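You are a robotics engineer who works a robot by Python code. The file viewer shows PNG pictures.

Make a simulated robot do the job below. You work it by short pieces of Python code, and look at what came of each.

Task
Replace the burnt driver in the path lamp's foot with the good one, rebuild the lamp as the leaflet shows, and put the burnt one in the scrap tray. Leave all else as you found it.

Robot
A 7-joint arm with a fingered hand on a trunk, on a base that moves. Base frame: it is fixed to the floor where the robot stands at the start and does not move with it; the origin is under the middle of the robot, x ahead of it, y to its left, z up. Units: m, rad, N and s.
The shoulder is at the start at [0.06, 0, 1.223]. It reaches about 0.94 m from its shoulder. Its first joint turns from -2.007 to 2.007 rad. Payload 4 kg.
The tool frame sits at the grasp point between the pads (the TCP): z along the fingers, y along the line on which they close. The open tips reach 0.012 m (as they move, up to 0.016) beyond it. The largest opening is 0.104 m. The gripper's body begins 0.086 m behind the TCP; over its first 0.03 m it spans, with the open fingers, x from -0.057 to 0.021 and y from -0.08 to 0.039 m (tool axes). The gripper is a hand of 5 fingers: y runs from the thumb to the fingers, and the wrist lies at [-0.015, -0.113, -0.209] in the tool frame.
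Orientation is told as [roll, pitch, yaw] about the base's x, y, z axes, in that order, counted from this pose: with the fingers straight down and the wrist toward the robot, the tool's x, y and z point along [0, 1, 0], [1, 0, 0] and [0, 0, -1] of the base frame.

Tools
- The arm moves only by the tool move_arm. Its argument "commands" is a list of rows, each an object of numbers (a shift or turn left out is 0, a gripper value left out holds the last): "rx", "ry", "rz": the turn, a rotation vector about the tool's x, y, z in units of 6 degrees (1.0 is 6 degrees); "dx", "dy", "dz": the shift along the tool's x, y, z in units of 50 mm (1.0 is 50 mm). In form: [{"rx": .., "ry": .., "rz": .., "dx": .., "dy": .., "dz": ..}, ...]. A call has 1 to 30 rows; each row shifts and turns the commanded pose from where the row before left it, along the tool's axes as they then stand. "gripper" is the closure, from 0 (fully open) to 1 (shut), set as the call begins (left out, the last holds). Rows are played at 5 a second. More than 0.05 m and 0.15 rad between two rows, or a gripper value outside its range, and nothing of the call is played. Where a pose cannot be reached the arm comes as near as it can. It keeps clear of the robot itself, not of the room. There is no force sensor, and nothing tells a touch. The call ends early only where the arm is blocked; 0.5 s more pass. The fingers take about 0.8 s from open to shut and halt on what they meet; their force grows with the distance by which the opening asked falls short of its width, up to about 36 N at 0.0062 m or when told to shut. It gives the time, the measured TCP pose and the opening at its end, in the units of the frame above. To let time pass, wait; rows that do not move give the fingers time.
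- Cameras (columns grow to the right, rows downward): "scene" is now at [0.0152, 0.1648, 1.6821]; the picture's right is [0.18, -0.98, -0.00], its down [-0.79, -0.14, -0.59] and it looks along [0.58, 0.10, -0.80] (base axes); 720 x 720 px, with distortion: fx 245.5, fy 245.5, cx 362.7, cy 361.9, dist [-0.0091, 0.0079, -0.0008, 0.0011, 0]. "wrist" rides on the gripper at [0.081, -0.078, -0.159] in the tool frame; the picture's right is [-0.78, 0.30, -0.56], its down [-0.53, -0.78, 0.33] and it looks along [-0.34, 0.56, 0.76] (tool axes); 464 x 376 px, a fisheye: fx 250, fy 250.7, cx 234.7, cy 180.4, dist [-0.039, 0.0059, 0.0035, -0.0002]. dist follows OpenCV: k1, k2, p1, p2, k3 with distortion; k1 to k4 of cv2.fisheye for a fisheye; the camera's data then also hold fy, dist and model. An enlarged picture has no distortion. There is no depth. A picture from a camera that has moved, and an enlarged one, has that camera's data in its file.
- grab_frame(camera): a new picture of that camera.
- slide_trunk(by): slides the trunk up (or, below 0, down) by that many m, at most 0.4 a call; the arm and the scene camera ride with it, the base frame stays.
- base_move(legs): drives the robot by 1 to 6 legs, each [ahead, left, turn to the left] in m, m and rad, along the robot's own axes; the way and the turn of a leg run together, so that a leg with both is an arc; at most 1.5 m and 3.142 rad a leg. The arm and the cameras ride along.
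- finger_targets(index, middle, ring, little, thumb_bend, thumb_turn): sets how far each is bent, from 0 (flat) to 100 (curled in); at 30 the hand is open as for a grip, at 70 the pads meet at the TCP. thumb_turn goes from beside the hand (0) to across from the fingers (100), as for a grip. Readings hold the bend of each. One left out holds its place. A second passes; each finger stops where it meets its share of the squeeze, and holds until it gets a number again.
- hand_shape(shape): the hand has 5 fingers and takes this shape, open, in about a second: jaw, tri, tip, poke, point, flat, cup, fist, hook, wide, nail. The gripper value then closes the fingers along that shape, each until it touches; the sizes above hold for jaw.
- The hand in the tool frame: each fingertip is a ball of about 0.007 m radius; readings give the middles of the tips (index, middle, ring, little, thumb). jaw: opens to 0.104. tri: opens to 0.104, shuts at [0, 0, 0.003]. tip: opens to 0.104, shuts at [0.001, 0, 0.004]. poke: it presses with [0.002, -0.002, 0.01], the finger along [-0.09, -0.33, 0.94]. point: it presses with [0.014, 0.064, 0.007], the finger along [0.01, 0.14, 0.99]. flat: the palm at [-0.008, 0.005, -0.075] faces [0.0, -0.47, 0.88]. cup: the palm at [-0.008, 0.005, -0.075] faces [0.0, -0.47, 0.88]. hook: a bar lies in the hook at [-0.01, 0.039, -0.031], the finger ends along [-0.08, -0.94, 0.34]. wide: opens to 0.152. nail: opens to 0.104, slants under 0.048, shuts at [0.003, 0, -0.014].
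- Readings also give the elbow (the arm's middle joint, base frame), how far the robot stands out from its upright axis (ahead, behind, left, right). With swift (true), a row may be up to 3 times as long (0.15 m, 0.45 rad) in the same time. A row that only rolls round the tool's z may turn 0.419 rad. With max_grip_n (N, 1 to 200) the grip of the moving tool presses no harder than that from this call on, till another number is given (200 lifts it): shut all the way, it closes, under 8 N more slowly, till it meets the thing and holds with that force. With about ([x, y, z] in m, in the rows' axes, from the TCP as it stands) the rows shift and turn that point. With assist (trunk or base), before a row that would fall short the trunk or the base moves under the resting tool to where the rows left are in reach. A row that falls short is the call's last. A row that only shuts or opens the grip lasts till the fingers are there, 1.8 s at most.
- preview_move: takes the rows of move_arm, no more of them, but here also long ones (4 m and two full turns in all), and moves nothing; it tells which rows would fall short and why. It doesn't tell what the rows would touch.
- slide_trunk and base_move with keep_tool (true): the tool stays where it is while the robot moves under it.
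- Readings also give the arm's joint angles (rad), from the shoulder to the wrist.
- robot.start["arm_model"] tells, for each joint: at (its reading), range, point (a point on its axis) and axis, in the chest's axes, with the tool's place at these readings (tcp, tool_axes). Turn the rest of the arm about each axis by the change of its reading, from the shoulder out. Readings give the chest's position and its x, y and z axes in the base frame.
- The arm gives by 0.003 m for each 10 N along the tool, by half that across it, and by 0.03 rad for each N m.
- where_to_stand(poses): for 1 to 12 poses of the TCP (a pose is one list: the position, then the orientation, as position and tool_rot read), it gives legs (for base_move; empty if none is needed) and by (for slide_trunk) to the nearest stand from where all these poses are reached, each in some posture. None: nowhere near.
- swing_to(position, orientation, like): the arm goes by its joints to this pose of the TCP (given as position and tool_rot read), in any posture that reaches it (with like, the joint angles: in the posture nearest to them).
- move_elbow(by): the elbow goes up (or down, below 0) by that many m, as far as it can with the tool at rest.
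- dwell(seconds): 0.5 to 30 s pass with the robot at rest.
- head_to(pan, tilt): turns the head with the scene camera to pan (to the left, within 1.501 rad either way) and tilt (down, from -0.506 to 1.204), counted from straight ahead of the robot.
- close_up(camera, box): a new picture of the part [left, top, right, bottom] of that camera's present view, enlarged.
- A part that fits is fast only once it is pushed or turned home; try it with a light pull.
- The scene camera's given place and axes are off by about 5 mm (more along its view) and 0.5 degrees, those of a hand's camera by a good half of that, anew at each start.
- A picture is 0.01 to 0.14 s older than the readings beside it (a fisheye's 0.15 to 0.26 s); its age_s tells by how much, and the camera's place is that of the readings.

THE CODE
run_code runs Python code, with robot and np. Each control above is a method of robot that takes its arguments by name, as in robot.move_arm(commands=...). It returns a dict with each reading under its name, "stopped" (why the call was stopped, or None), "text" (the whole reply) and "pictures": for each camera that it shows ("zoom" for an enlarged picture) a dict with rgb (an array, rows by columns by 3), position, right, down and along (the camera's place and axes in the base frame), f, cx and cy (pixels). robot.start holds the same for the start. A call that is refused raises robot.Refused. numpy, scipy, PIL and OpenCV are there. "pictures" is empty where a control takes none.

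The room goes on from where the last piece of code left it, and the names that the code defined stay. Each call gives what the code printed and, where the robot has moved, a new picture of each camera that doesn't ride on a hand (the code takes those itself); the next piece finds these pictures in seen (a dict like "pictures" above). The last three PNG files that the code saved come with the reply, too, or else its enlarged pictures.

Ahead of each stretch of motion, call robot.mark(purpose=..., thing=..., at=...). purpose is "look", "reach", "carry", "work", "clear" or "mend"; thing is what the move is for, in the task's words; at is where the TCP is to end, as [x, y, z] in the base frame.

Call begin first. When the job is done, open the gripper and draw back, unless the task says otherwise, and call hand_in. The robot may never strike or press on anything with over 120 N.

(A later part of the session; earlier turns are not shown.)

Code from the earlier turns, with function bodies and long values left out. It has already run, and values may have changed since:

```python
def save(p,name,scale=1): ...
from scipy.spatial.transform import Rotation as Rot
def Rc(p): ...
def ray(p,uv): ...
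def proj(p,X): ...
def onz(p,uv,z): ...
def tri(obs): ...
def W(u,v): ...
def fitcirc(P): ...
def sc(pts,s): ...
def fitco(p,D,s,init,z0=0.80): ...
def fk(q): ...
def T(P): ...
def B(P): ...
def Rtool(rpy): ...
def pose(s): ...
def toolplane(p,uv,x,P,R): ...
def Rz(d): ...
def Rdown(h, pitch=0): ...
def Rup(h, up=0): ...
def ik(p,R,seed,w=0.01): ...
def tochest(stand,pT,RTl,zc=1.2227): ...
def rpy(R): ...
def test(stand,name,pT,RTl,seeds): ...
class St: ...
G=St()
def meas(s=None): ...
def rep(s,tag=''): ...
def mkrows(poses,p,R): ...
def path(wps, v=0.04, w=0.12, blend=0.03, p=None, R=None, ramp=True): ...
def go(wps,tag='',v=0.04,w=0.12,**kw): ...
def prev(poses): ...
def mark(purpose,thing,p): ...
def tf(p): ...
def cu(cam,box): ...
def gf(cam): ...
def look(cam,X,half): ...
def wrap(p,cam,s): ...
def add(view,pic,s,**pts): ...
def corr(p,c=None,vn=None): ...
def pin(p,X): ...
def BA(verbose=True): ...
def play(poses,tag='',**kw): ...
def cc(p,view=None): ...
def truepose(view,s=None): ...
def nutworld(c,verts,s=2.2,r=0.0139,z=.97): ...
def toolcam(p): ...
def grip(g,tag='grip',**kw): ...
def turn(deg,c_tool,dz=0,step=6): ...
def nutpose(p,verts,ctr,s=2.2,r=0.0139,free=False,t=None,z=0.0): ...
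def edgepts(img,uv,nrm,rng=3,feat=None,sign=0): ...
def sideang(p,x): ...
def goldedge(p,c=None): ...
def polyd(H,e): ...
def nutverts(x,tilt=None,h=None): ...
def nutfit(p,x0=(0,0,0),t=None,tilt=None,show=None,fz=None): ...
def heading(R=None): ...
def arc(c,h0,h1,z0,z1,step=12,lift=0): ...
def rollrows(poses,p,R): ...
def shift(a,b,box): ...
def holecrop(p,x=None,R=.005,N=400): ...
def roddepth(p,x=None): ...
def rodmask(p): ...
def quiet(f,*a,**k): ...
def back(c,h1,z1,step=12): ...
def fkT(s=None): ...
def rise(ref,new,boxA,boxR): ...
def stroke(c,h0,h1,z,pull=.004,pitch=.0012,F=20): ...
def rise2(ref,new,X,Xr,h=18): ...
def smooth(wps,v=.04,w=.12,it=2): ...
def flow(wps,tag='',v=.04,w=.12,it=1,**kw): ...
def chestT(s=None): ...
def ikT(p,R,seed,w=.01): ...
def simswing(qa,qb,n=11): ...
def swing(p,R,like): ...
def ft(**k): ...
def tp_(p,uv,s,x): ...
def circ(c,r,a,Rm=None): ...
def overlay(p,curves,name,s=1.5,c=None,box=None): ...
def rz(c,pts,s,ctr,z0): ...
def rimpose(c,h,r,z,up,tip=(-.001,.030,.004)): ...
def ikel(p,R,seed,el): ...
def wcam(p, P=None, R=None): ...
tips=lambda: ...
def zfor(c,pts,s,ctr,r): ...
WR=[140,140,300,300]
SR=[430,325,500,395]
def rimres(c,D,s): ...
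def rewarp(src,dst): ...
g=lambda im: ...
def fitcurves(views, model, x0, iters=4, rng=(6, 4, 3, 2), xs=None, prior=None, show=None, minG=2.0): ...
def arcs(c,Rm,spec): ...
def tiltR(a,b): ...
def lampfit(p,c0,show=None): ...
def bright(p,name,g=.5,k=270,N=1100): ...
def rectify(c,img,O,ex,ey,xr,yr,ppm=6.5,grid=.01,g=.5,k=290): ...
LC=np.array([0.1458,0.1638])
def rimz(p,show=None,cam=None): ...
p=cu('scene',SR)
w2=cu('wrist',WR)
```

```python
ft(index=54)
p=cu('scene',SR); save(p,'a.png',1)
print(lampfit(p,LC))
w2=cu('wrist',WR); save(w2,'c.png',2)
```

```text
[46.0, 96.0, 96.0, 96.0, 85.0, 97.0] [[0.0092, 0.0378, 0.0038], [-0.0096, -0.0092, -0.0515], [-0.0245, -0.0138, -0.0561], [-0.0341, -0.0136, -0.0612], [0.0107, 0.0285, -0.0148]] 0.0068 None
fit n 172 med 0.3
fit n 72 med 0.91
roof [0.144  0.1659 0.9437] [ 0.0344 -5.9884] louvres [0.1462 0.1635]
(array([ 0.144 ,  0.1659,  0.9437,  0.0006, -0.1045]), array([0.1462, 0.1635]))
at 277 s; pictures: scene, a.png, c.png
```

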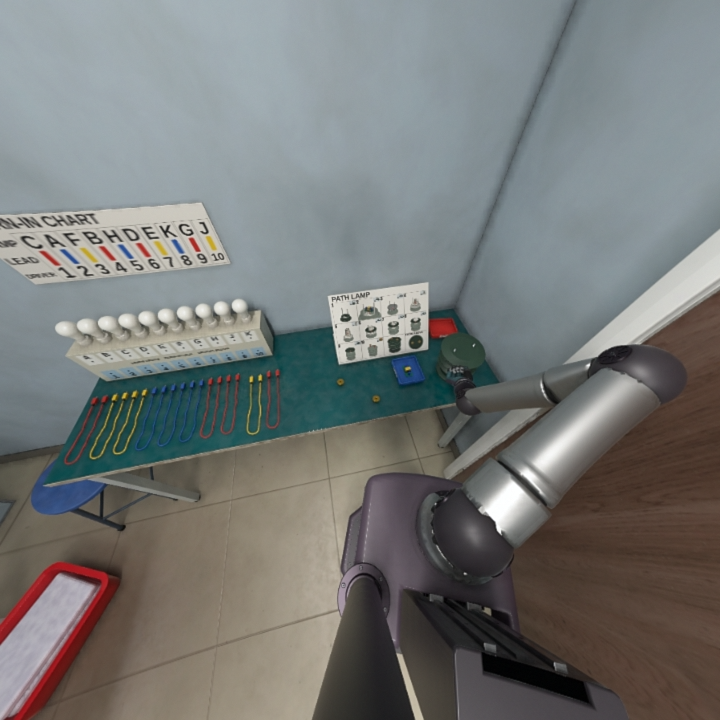

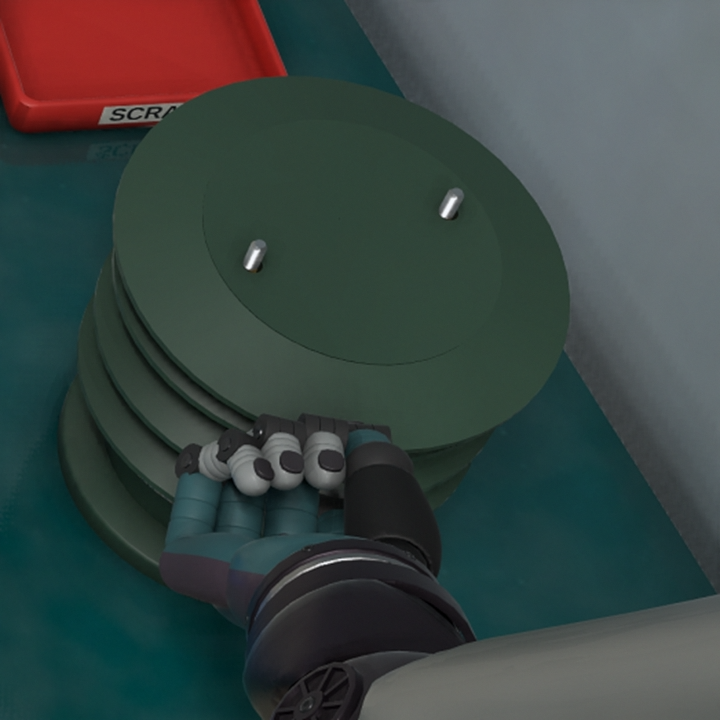

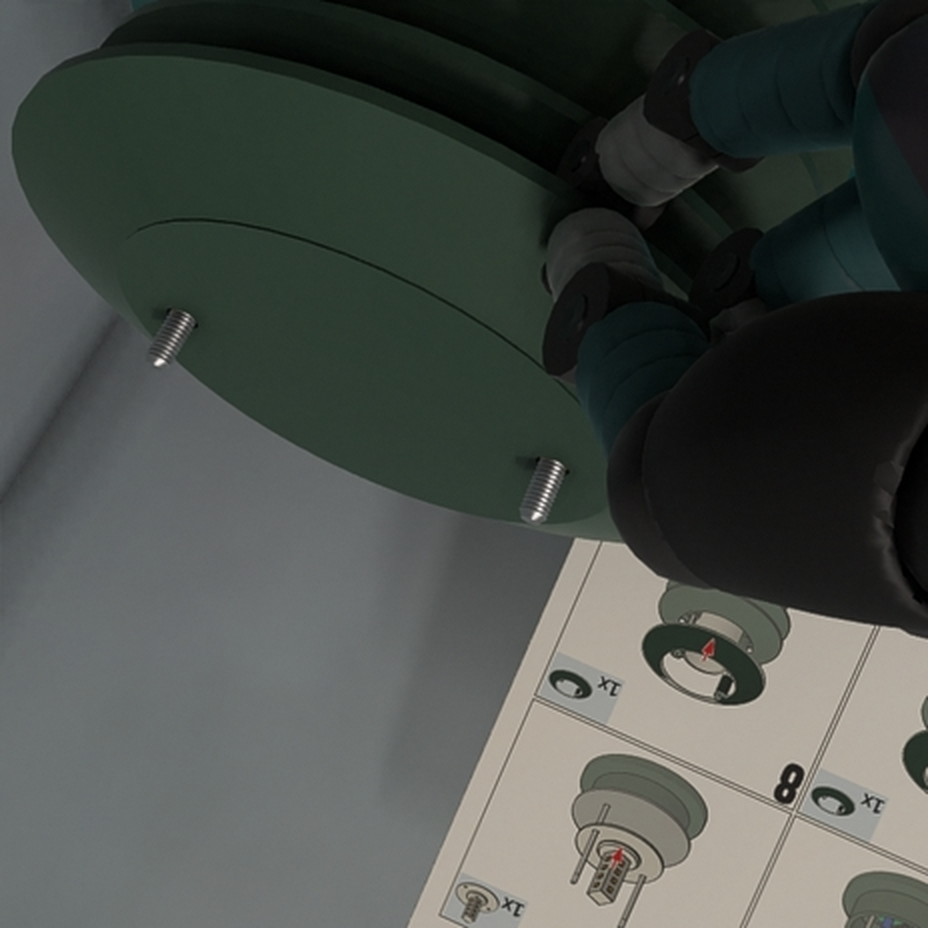

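```python
go([(G.p+[0,0,.008],None)],'lift',v=0.004)
print(G.s['bend'],G.s['fingertips'])
p=cu('scene',SR); save(p,'a.png',1)
print(lampfit(p,LC))
w2=cu('wrist',WR); save(w2,'c.png',2)
```

```text
lift t 278.6 stop None pos [0.0799 0.1998 0.9774] err mm [-0.2 -1.5 -0.7] rot [-0.07  0.12  0.09] open 0.0046 q [ 0.75  1.13  0.55  2.02 -0.12 -0.85  2.58] elb [-0.25  0.22  1.38]
[51.0, 96.0, 96.0, 96.0, 84.0, 100.0] [[0.0068, 0.0312, 0.0053], [-0.0096, -0.0092, -0.0515], [-0.025, -0.0135, -0.0562], [-0.0358, -0.0129, -0.0612], [0.0079, 0.0176, -0.0096]]
fit n 184 med 0.3
fit n 79 med 0.4
roof [0.1429 0.1662 0.9444] [-0.1765  5.8618] louvres [0.1461 0.1634]
(array([ 0.1429,  0.1662,  0.9444, -0.0031,  0.1023]), array([0.1461, 0.1634]))
at 279 s; pictures: scene, a.png, c.png
```

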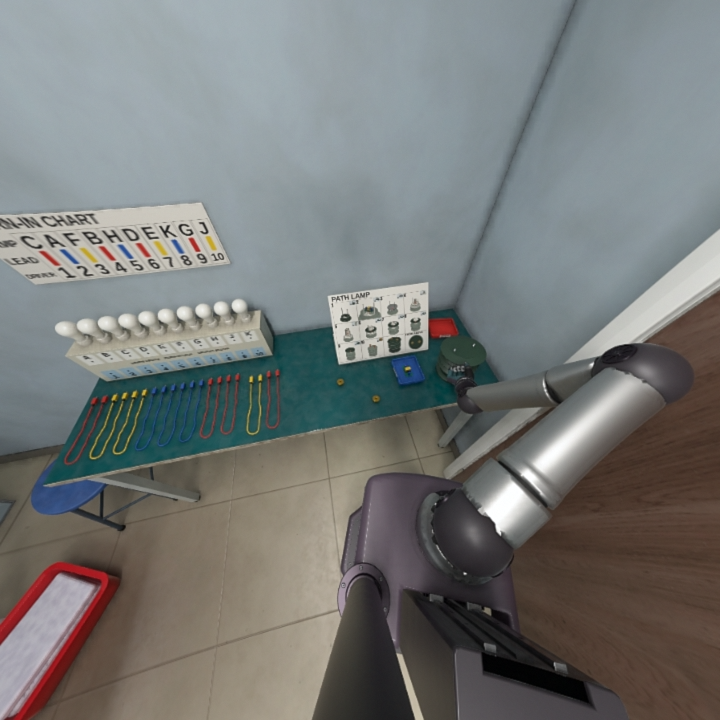

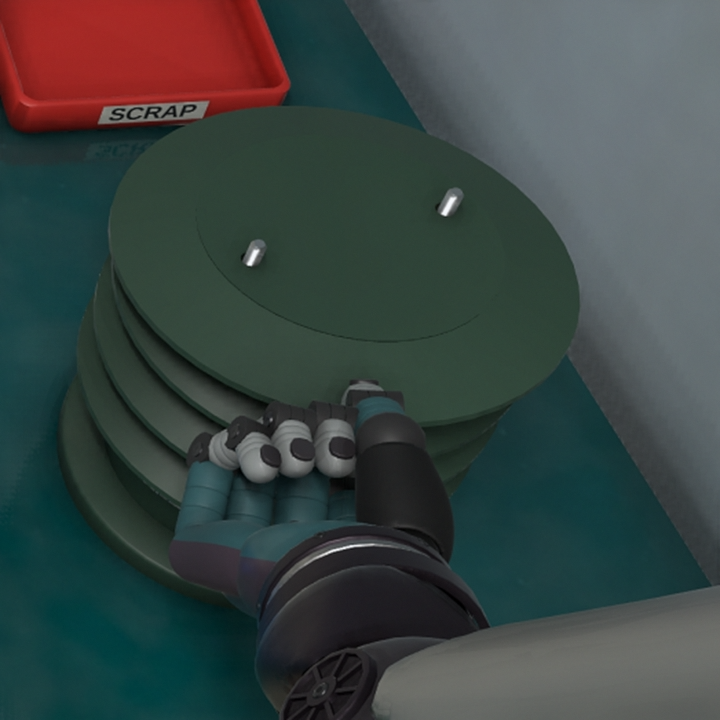

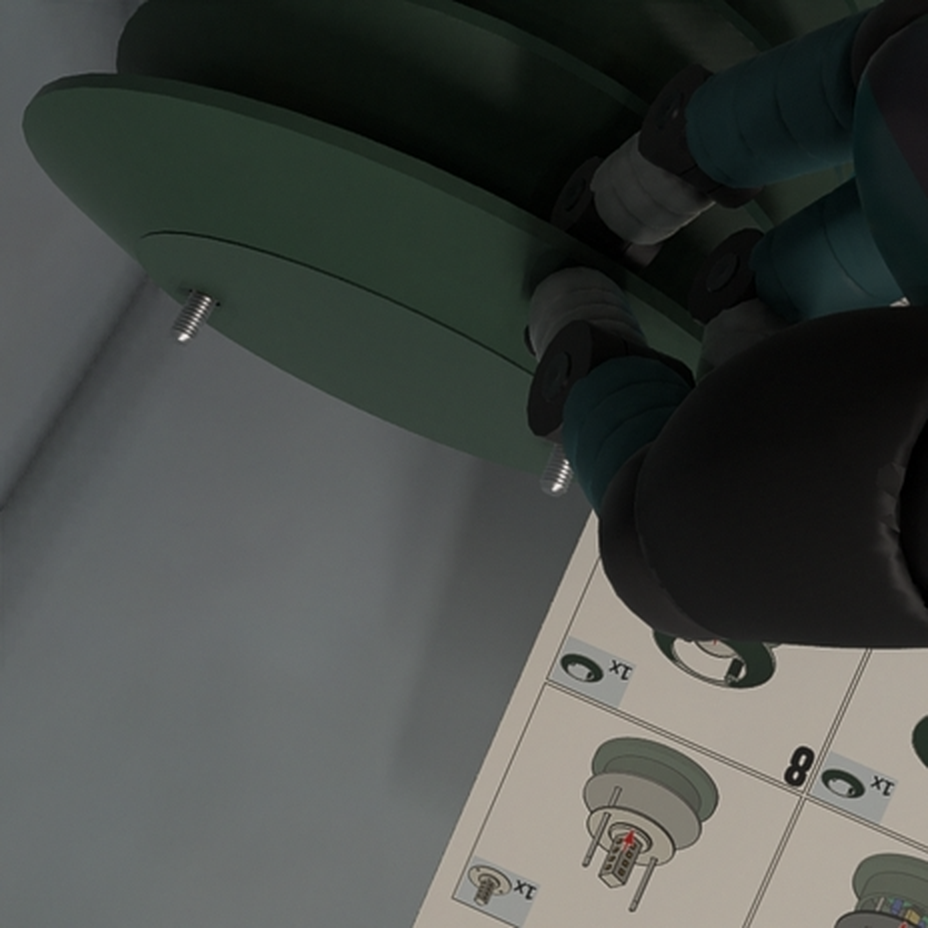

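```python
for i in range(3):
    s=robot.dwell(seconds=0.5);G.s=s
    print(s['bend'],s['fingertips'][0],s['fingertips'][4],s['opening'])
    print(lampfit(cu('scene',SR),LC)[0])
w2=cu('wrist',[190,160,270,240]); bright(w2,'c.png',0.6) if False else save(w2,'c.png',2)
```

```text
[51.0, 96.0, 96.0, 96.0, 79.0, 100.0] [0.0068, 0.0312, 0.0053] [0.0073, 0.0158, -0.0068] 0.0034
fit n 187 med 0.32
fit n 82 med 0.42
roof [0.1429 0.166  0.9443] [-0.1549  5.918 ] louvres [0.146  0.1633]
[ 0.1429  0.166   0.9443 -0.0027  0.1033]
[51.0, 96.0, 96.0, 96.0, 80.0, 100.0] [0.0068, 0.0312, 0.0053] [0.0088, 0.0178, -0.0125] 0.0057
fit n 185 med 0.33
fit n 82 med 0.47
roof [0.1428 0.1661 0.9444] [-0.1656  5.865 ] louvres [0.1461 0.1633]
[ 0.1428  0.1661  0.9444 -0.0029  0.1024]
[51.0, 96.0, 96.0, 96.0, 83.0, 100.0] [0.0068, 0.0312, 0.0053] [0.0069, 0.0185, -0.0093] 0.0041
fit n 186 med 0.31
fit n 84 med 0.5
roof [0.1428 0.1662 0.9442] [-0.1791  5.8238] louvres [0.1459 0.1634]
[ 0.1428  0.1662  0.9442 -0.0031  0.1016]
at 280 s; pictures: scene, c.png
```

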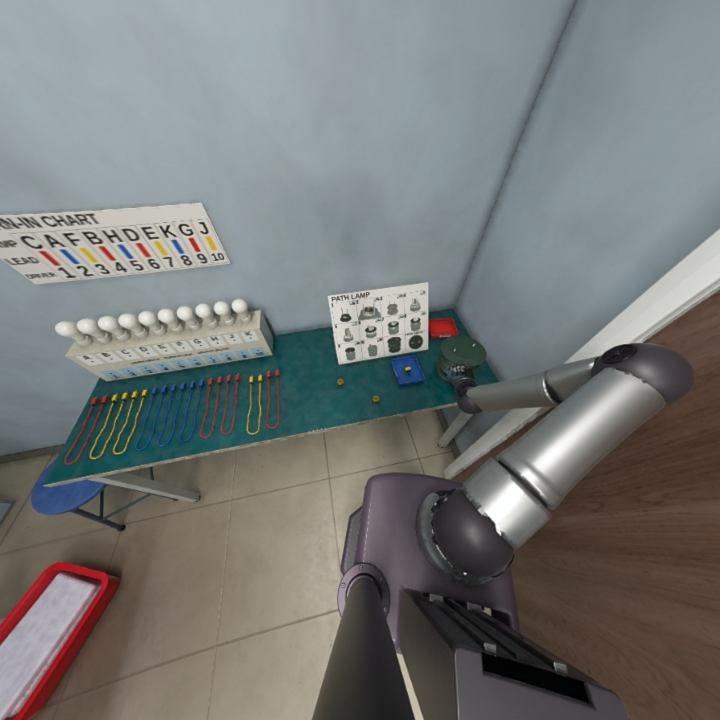

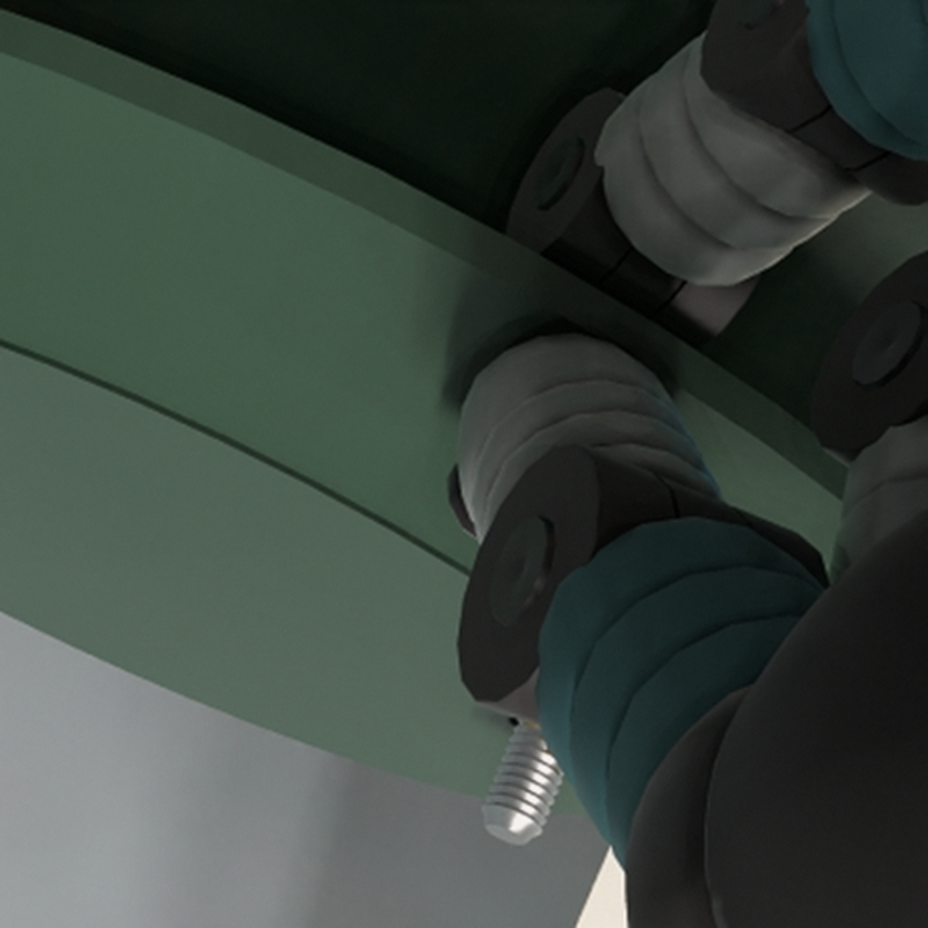

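```python
s=robot.move_arm(commands=[{}],max_grip_n=200);G.s=s
ft(thumb_bend=88)
print(lampfit(cu('scene',SR),LC)[0])
save(cu('wrist',[190,160,270,240]),'b.png',1.5)
for i in range(2):
    s=robot.dwell(seconds=0.5);G.s=s
    print(s['bend'],s['fingertips'][0],s['fingertips'][4],s['opening'])
    p=cu('scene',SR);lampfit(p,LC)
save(p,'a.png',1)
save(cu('wrist',[190,160,270,240]),'c.png',1.5)
```

```text
[50.0, 96.0, 96.0, 96.0, 89.0, 95.0] [[0.0074, 0.0316, 0.0052], [-0.0096, -0.0092, -0.0515], [-0.0244, -0.0134, -0.0558], [-0.0358, -0.0129, -0.0612], [0.0092, 0.0195, -0.0136]] 0.0074 None
fit n 188 med 0.31
fit n 84 med 0.63
roof [0.1429 0.1661 0.944 ] [-0.5643  5.2626] louvres [0.1462 0.1632]
[ 0.1429  0.1661  0.944  -0.0098  0.0919]
[50.0, 96.0, 96.0, 96.0, 89.0, 95.0] [0.0074, 0.0316, 0.0052] [0.0078, 0.0203, -0.0144] 0.0074
fit n 186 med 0.3
fit n 80 med 0.52
roof [0.143  0.1659 0.9439] [-0.5362  5.2731] louvres [0.1461 0.1632]
[50.0, 96.0, 96.0, 96.0, 89.0, 95.0] [0.0074, 0.0316, 0.0052] [0.0078, 0.0203, -0.0144] 0.0074
fit n 188 med 0.32
fit n 83 med 0.58
roof [0.1429 0.166  0.9439] [-0.517   5.2865] louvres [0.1461 0.1632]
at 282 s; pictures: scene, b.png, a.png, c.png
```

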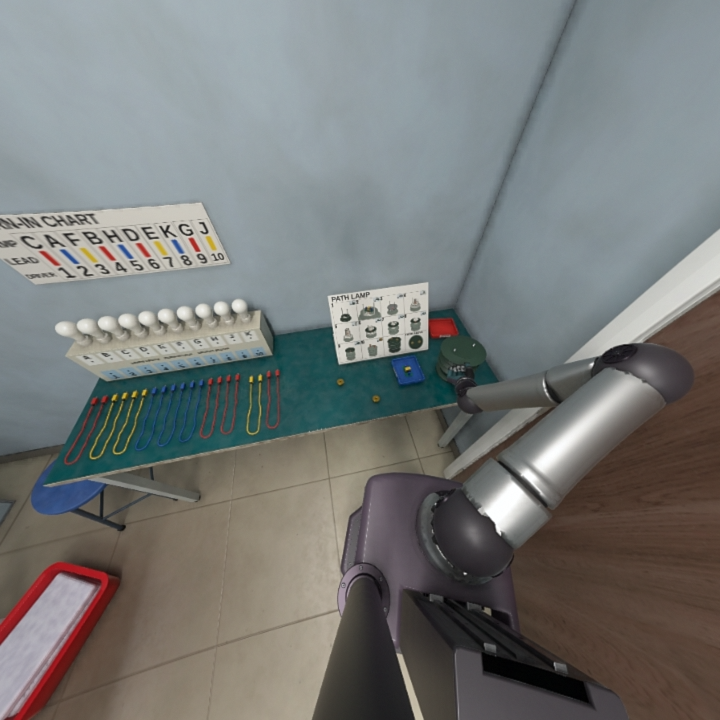

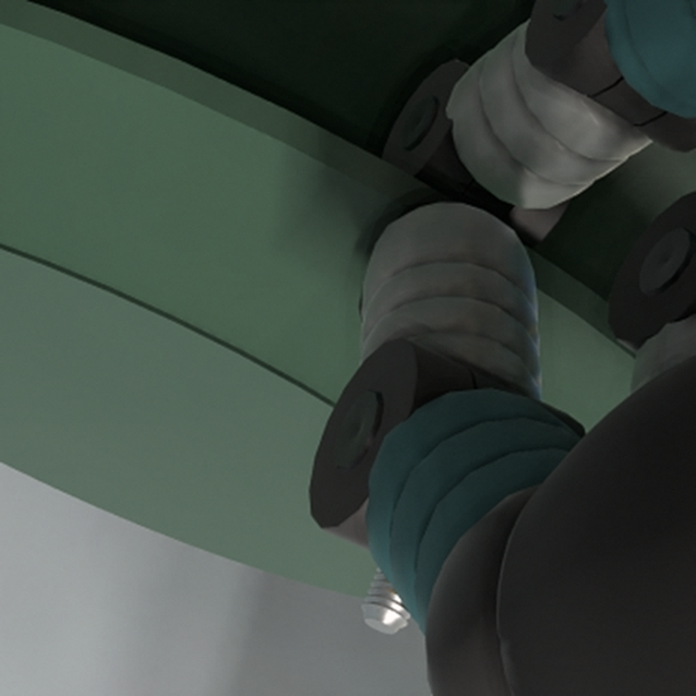

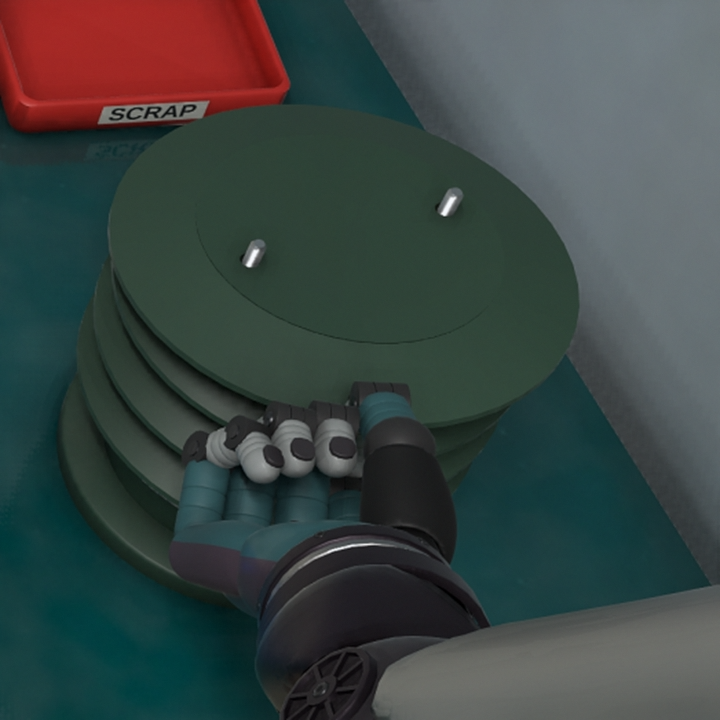

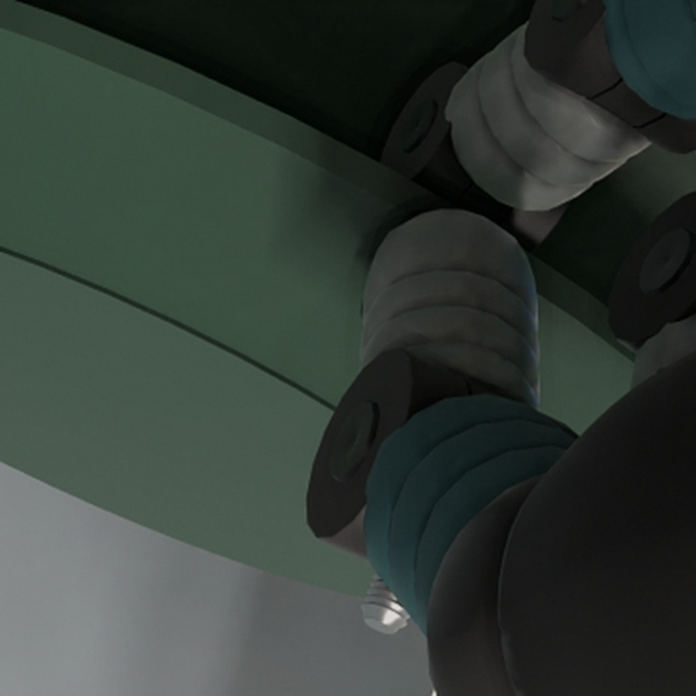

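```python
def pitched(du,pt=(0.007,0.028,0.),dp=(0,0,0)):
    P=G.p+G.R@np.array(pt);h=np.degrees(np.arctan2(G.R[1,2],G.R[0,2]))
    ax=Rz(h)@np.array([0,1.,0]);Rn=Rot.from_rotvec(-np.radians(du)*ax).as_matrix()@G.R
    return P+np.array(dp)-Rn@np.array(pt),Rn
pn,Rn=pitched(5.5)
print(pn-G.p,np.degrees(np.arcsin(Rn[2,2])))
go([(pn,Rn)],'pitch',v=0.004,w=0.03)
print(G.s['bend'],G.s['fingertips'][0],G.s['fingertips'][4])
p=cu('scene',SR);lampfit(p,LC);save(p,'a.png',1)
save(cu('wrist',WR),'c.png',2)
```

```text
[-0.0024  0.0011 -0.0005] 12.499999999999995
pitch t 283.8 stop None pos [0.0781 0.2025 0.9781] err mm [0.5 0.1 0.5] rot [0.02 0.27 0.03] open 0.0081 q [ 0.76  1.19  0.53  2.02 -0.22 -0.98  2.6 ] elb [-0.25  0.21  1.35]
[49.0, 96.0, 96.0, 96.0, 89.0, 95.0] [0.0068, 0.0325, 0.0062] [0.0078, 0.0203, -0.0144]
fit n 188 med 0.32
fit n 80 med 0.47
roof [0.1429 0.1661 0.9439] [-0.3686  5.4509] louvres [0.146  0.1634]
at 284 s; pictures: scene, a.png, c.png
```

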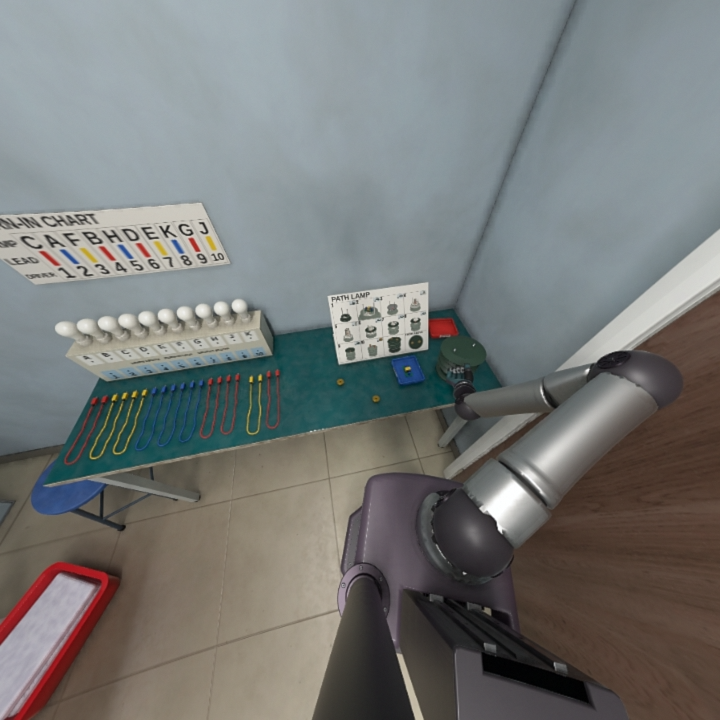

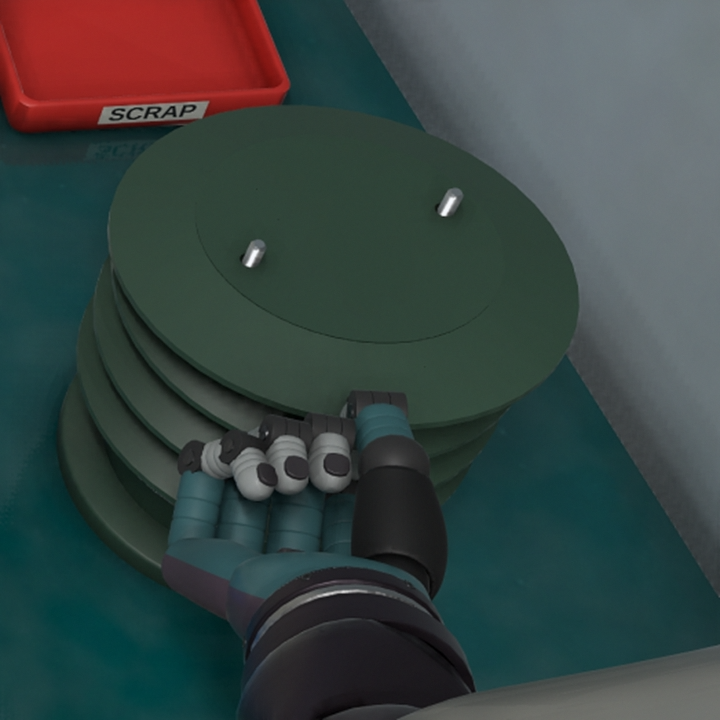

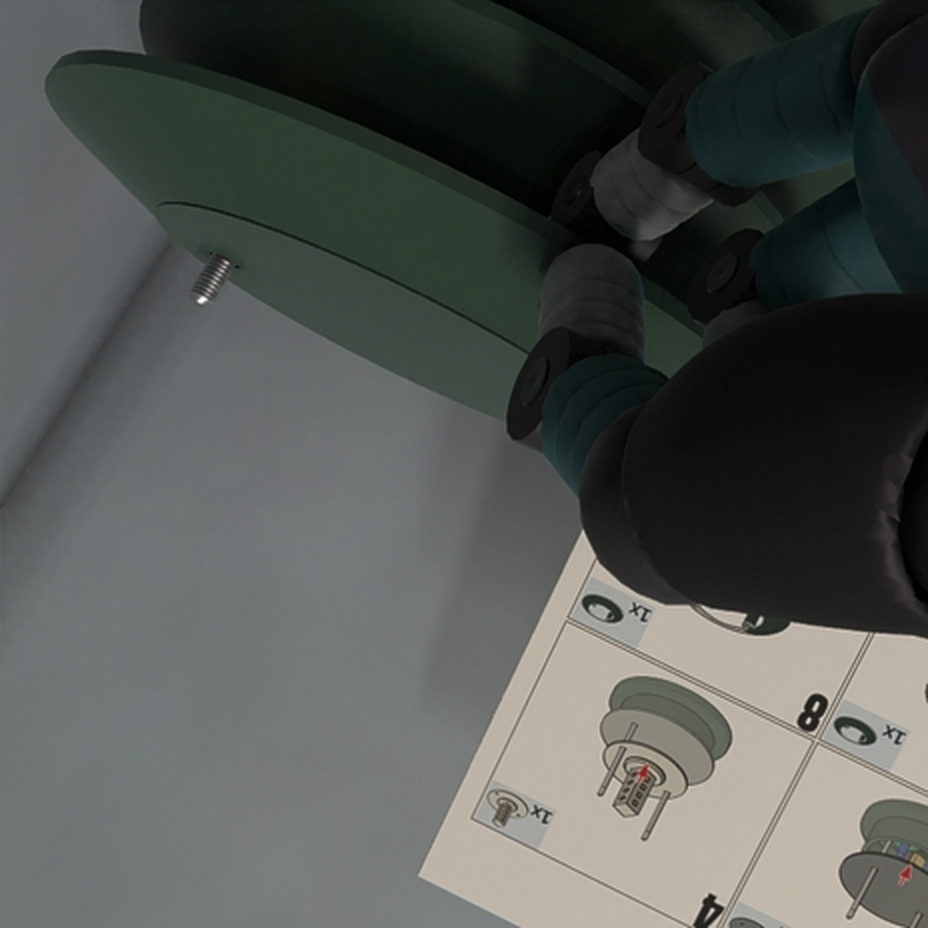

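```python
ft(index=58)
lampfit(cu('scene',SR),LC)
for i in range(1):
    s=robot.dwell(seconds=0.5);G.s=s
    print(s['bend'],s['fingertips'][0],s['fingertips'][4],s['opening'])
    p=cu('scene',SR);lampfit(p,LC)
save(p,'a.png',1)
save(cu('wrist',WR),'c.png',2)
```

```text
[51.0, 96.0, 96.0, 96.0, 88.0, 100.0] [[0.006, 0.032, 0.0051], [-0.0107, -0.0106, -0.0507], [-0.0252, -0.0137, -0.0557], [-0.0367, -0.0131, -0.0607], [0.0017, 0.0198, -0.0141]] 0.0077 None
fit n 187 med 0.32
fit n 83 med 0.46
roof [0.1429 0.1664 0.9442] [-0.4722  5.4732] louvres [0.1461 0.1633]
[51.0, 96.0, 96.0, 96.0, 88.0, 100.0] [0.006, 0.032, 0.0051] [0.0017, 0.0198, -0.0141] 0.0077
fit n 186 med 0.27
fit n 85 med 0.51
roof [0.1428 0.1664 0.9441] [-0.4616  5.4972] louvres [0.146  0.1634]
at 285 s; pictures: scene, a.png, c.png
```

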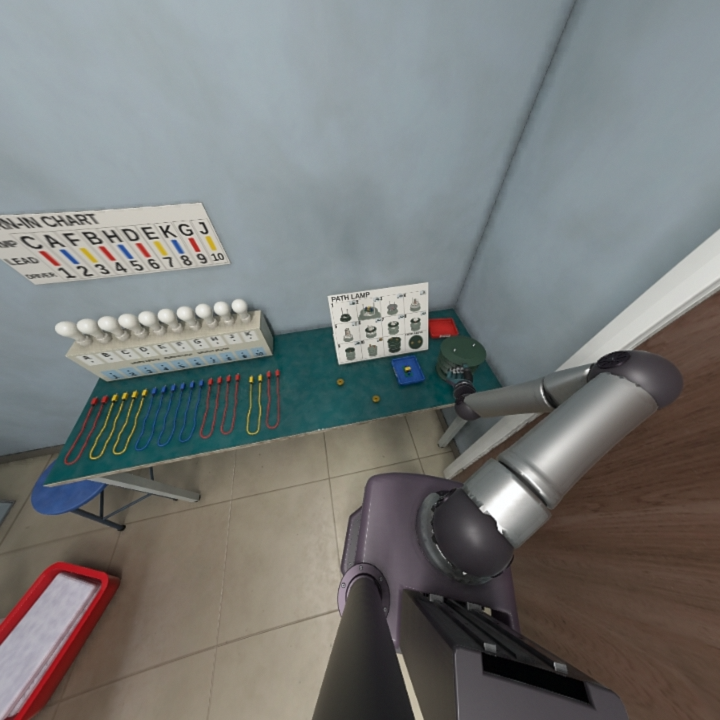

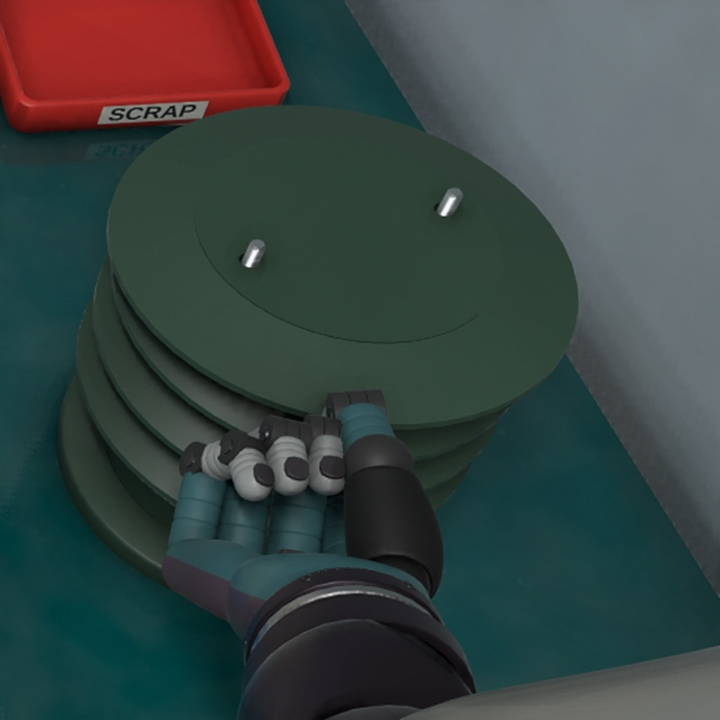

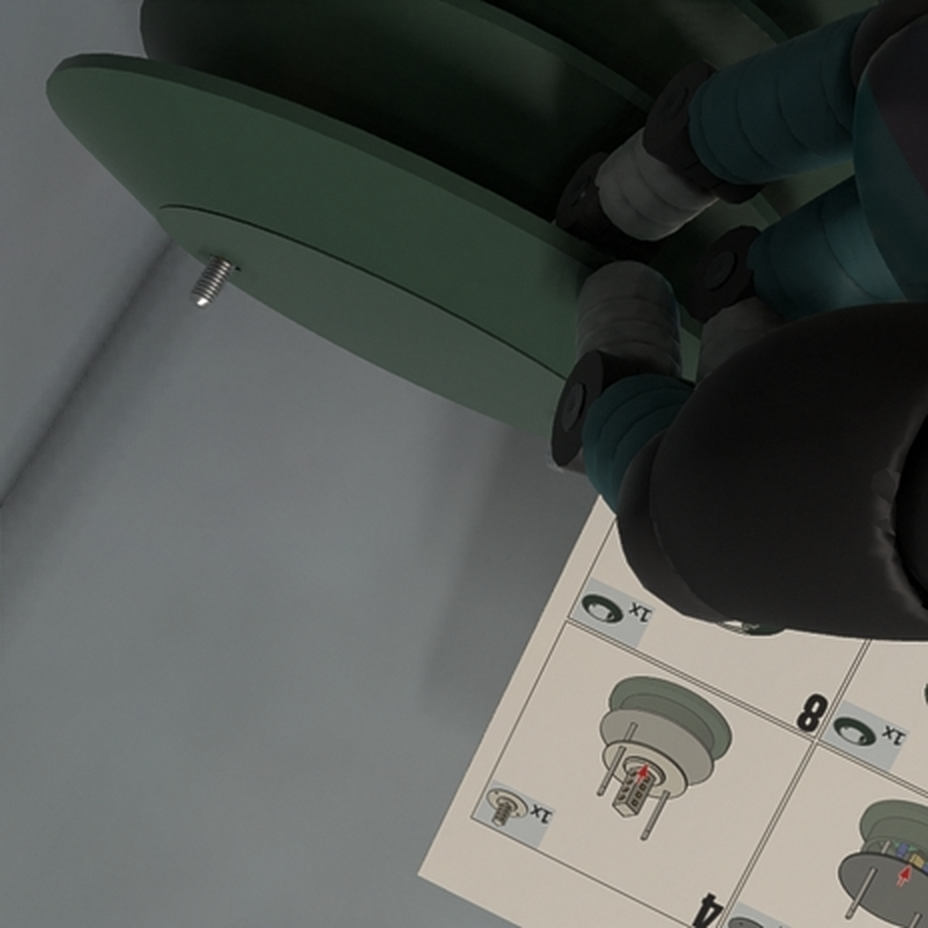

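```python
go([(G.p+[0,0,-.005],None)],'lower',v=0.003)
print(G.s['bend'],G.s['fingertips'][0],G.s['fingertips'][4])
lampfit(cu('scene',SR),LC)
ft(index=60)
p=cu('scene',SR);lampfit(p,LC)
save(p,'a.png',1)
save(cu('wrist',WR),'c.png',2)
```

```text
lower t 286.0 stop None pos [0.0776 0.2035 0.9729] err mm [-0.1  1.1  0.3] rot [0.12 0.41 0.09] open 0.0071 q [ 0.76  1.2   0.53  2.02 -0.23 -0.98  2.6 ] elb [-0.25  0.21  1.35]
[51.0, 96.0, 96.0, 96.0, 88.0, 100.0] [0.0059, 0.0308, 0.0052] [0.0017, 0.0198, -0.0141]
fit n 185 med 0.28
fit n 84 med 0.46
roof [0.143  0.1667 0.9437] [-0.6586  2.4888] louvres [0.146  0.1634]
[52.0, 96.0, 96.0, 96.0, 87.0, 100.0] [[0.0074, 0.0297, 0.0058], [-0.0093, -0.0102, -0.0508], [-0.0252, -0.0137, -0.0557], [-0.0367, -0.0131, -0.0607], [0.0097, 0.0191, -0.0129]] 0.0066 None
fit n 183 med 0.34
fit n 85 med 0.57
roof [0.1434 0.1661 0.9443] [0.8464 2.0348] louvres [0.1461 0.1633]
at 287 s; pictures: scene, a.png, c.png
```

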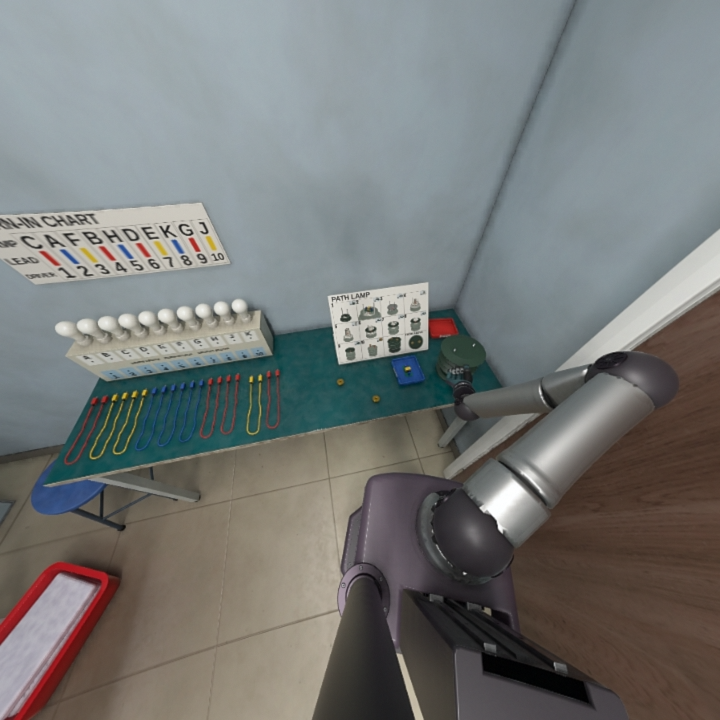

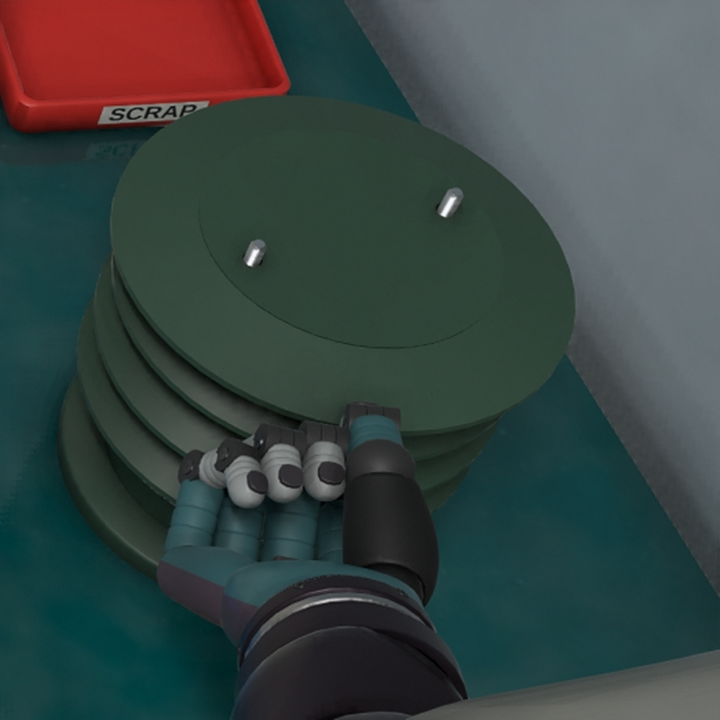

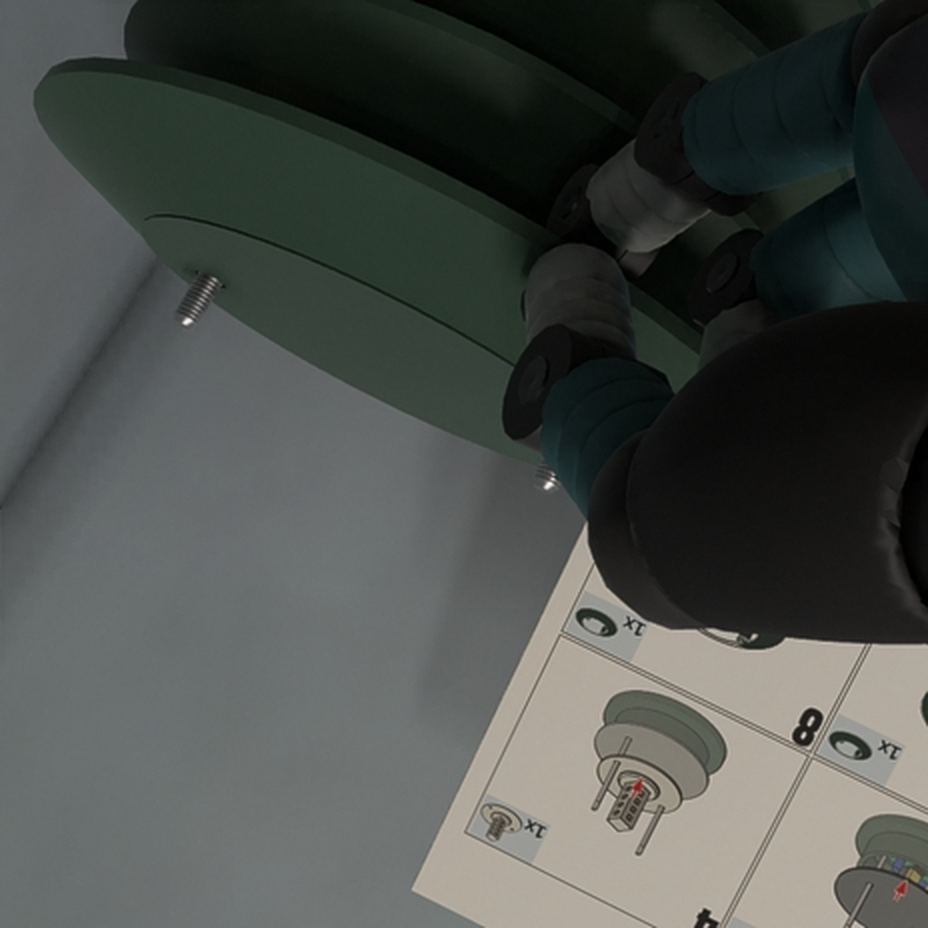

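```python
pn,Rn=pitched(7,dp=(0,0,.002))
go([(pn,Rn)],'pitch',v=0.004,w=0.03)
print(G.s['bend'],G.s['fingertips'][0],G.s['fingertips'][4])
p=cu('scene',SR);lampfit(p,LC);save(p,'a.png',1)
save(cu('wrist',WR),'c.png',2)
```

```text
pitch t 288.6 stop None pos [0.0722 0.2031 0.973 ] err mm [-2.5 -0.7 -0.7] rot [0.15 0.53 0.03] open 0.0068 q [ 0.78  1.3   0.52  1.99 -0.35 -1.13  2.61] elb [-0.25  0.2   1.32]
[51.0, 96.0, 96.0, 96.0, 87.0, 95.0] [0.0061, 0.031, 0.0059] [0.0101, 0.018, -0.012]
fit n 179 med 0.39
fit n 88 med 0.46
roof [0.1435 0.1663 0.946 ] [3.0963 0.3869] louvres [0.146  0.1634]
at 289 s; pictures: scene, a.png, c.png
```

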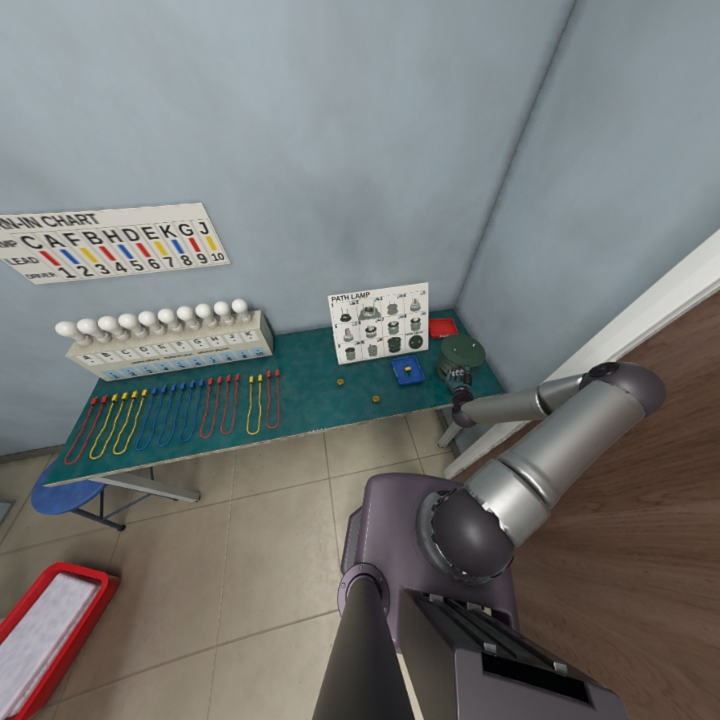

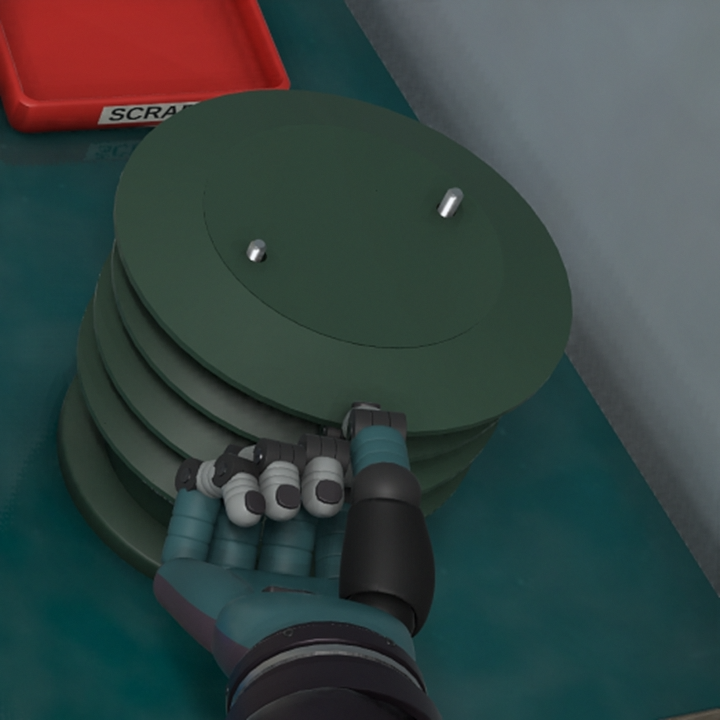

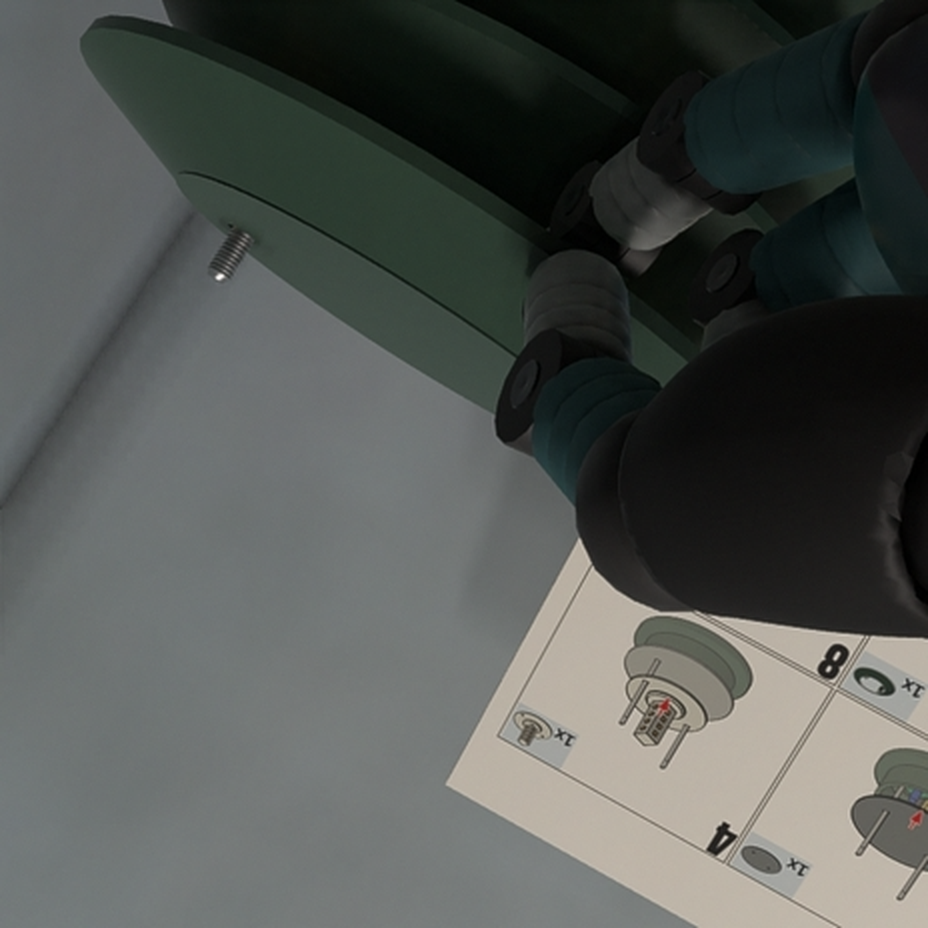

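```python
w=cu('wrist',[205,120,305,220]); bright(w,'b.png',.5)
wF=w
p=cu('scene',[440,350,490,400]); bright(p,'a.png',.6)
pF=p
print(G.p,G.s['fingertips'])
```

```text
[0.0747 0.2038 0.9737] [[0.0061, 0.031, 0.0059], [-0.0093, -0.0102, -0.0508], [-0.0252, -0.0137, -0.0557], [-0.0367, -0.0131, -0.0607], [0.0101, 0.018, -0.012]]
at 289 s; pictures: b.png, a.png
```

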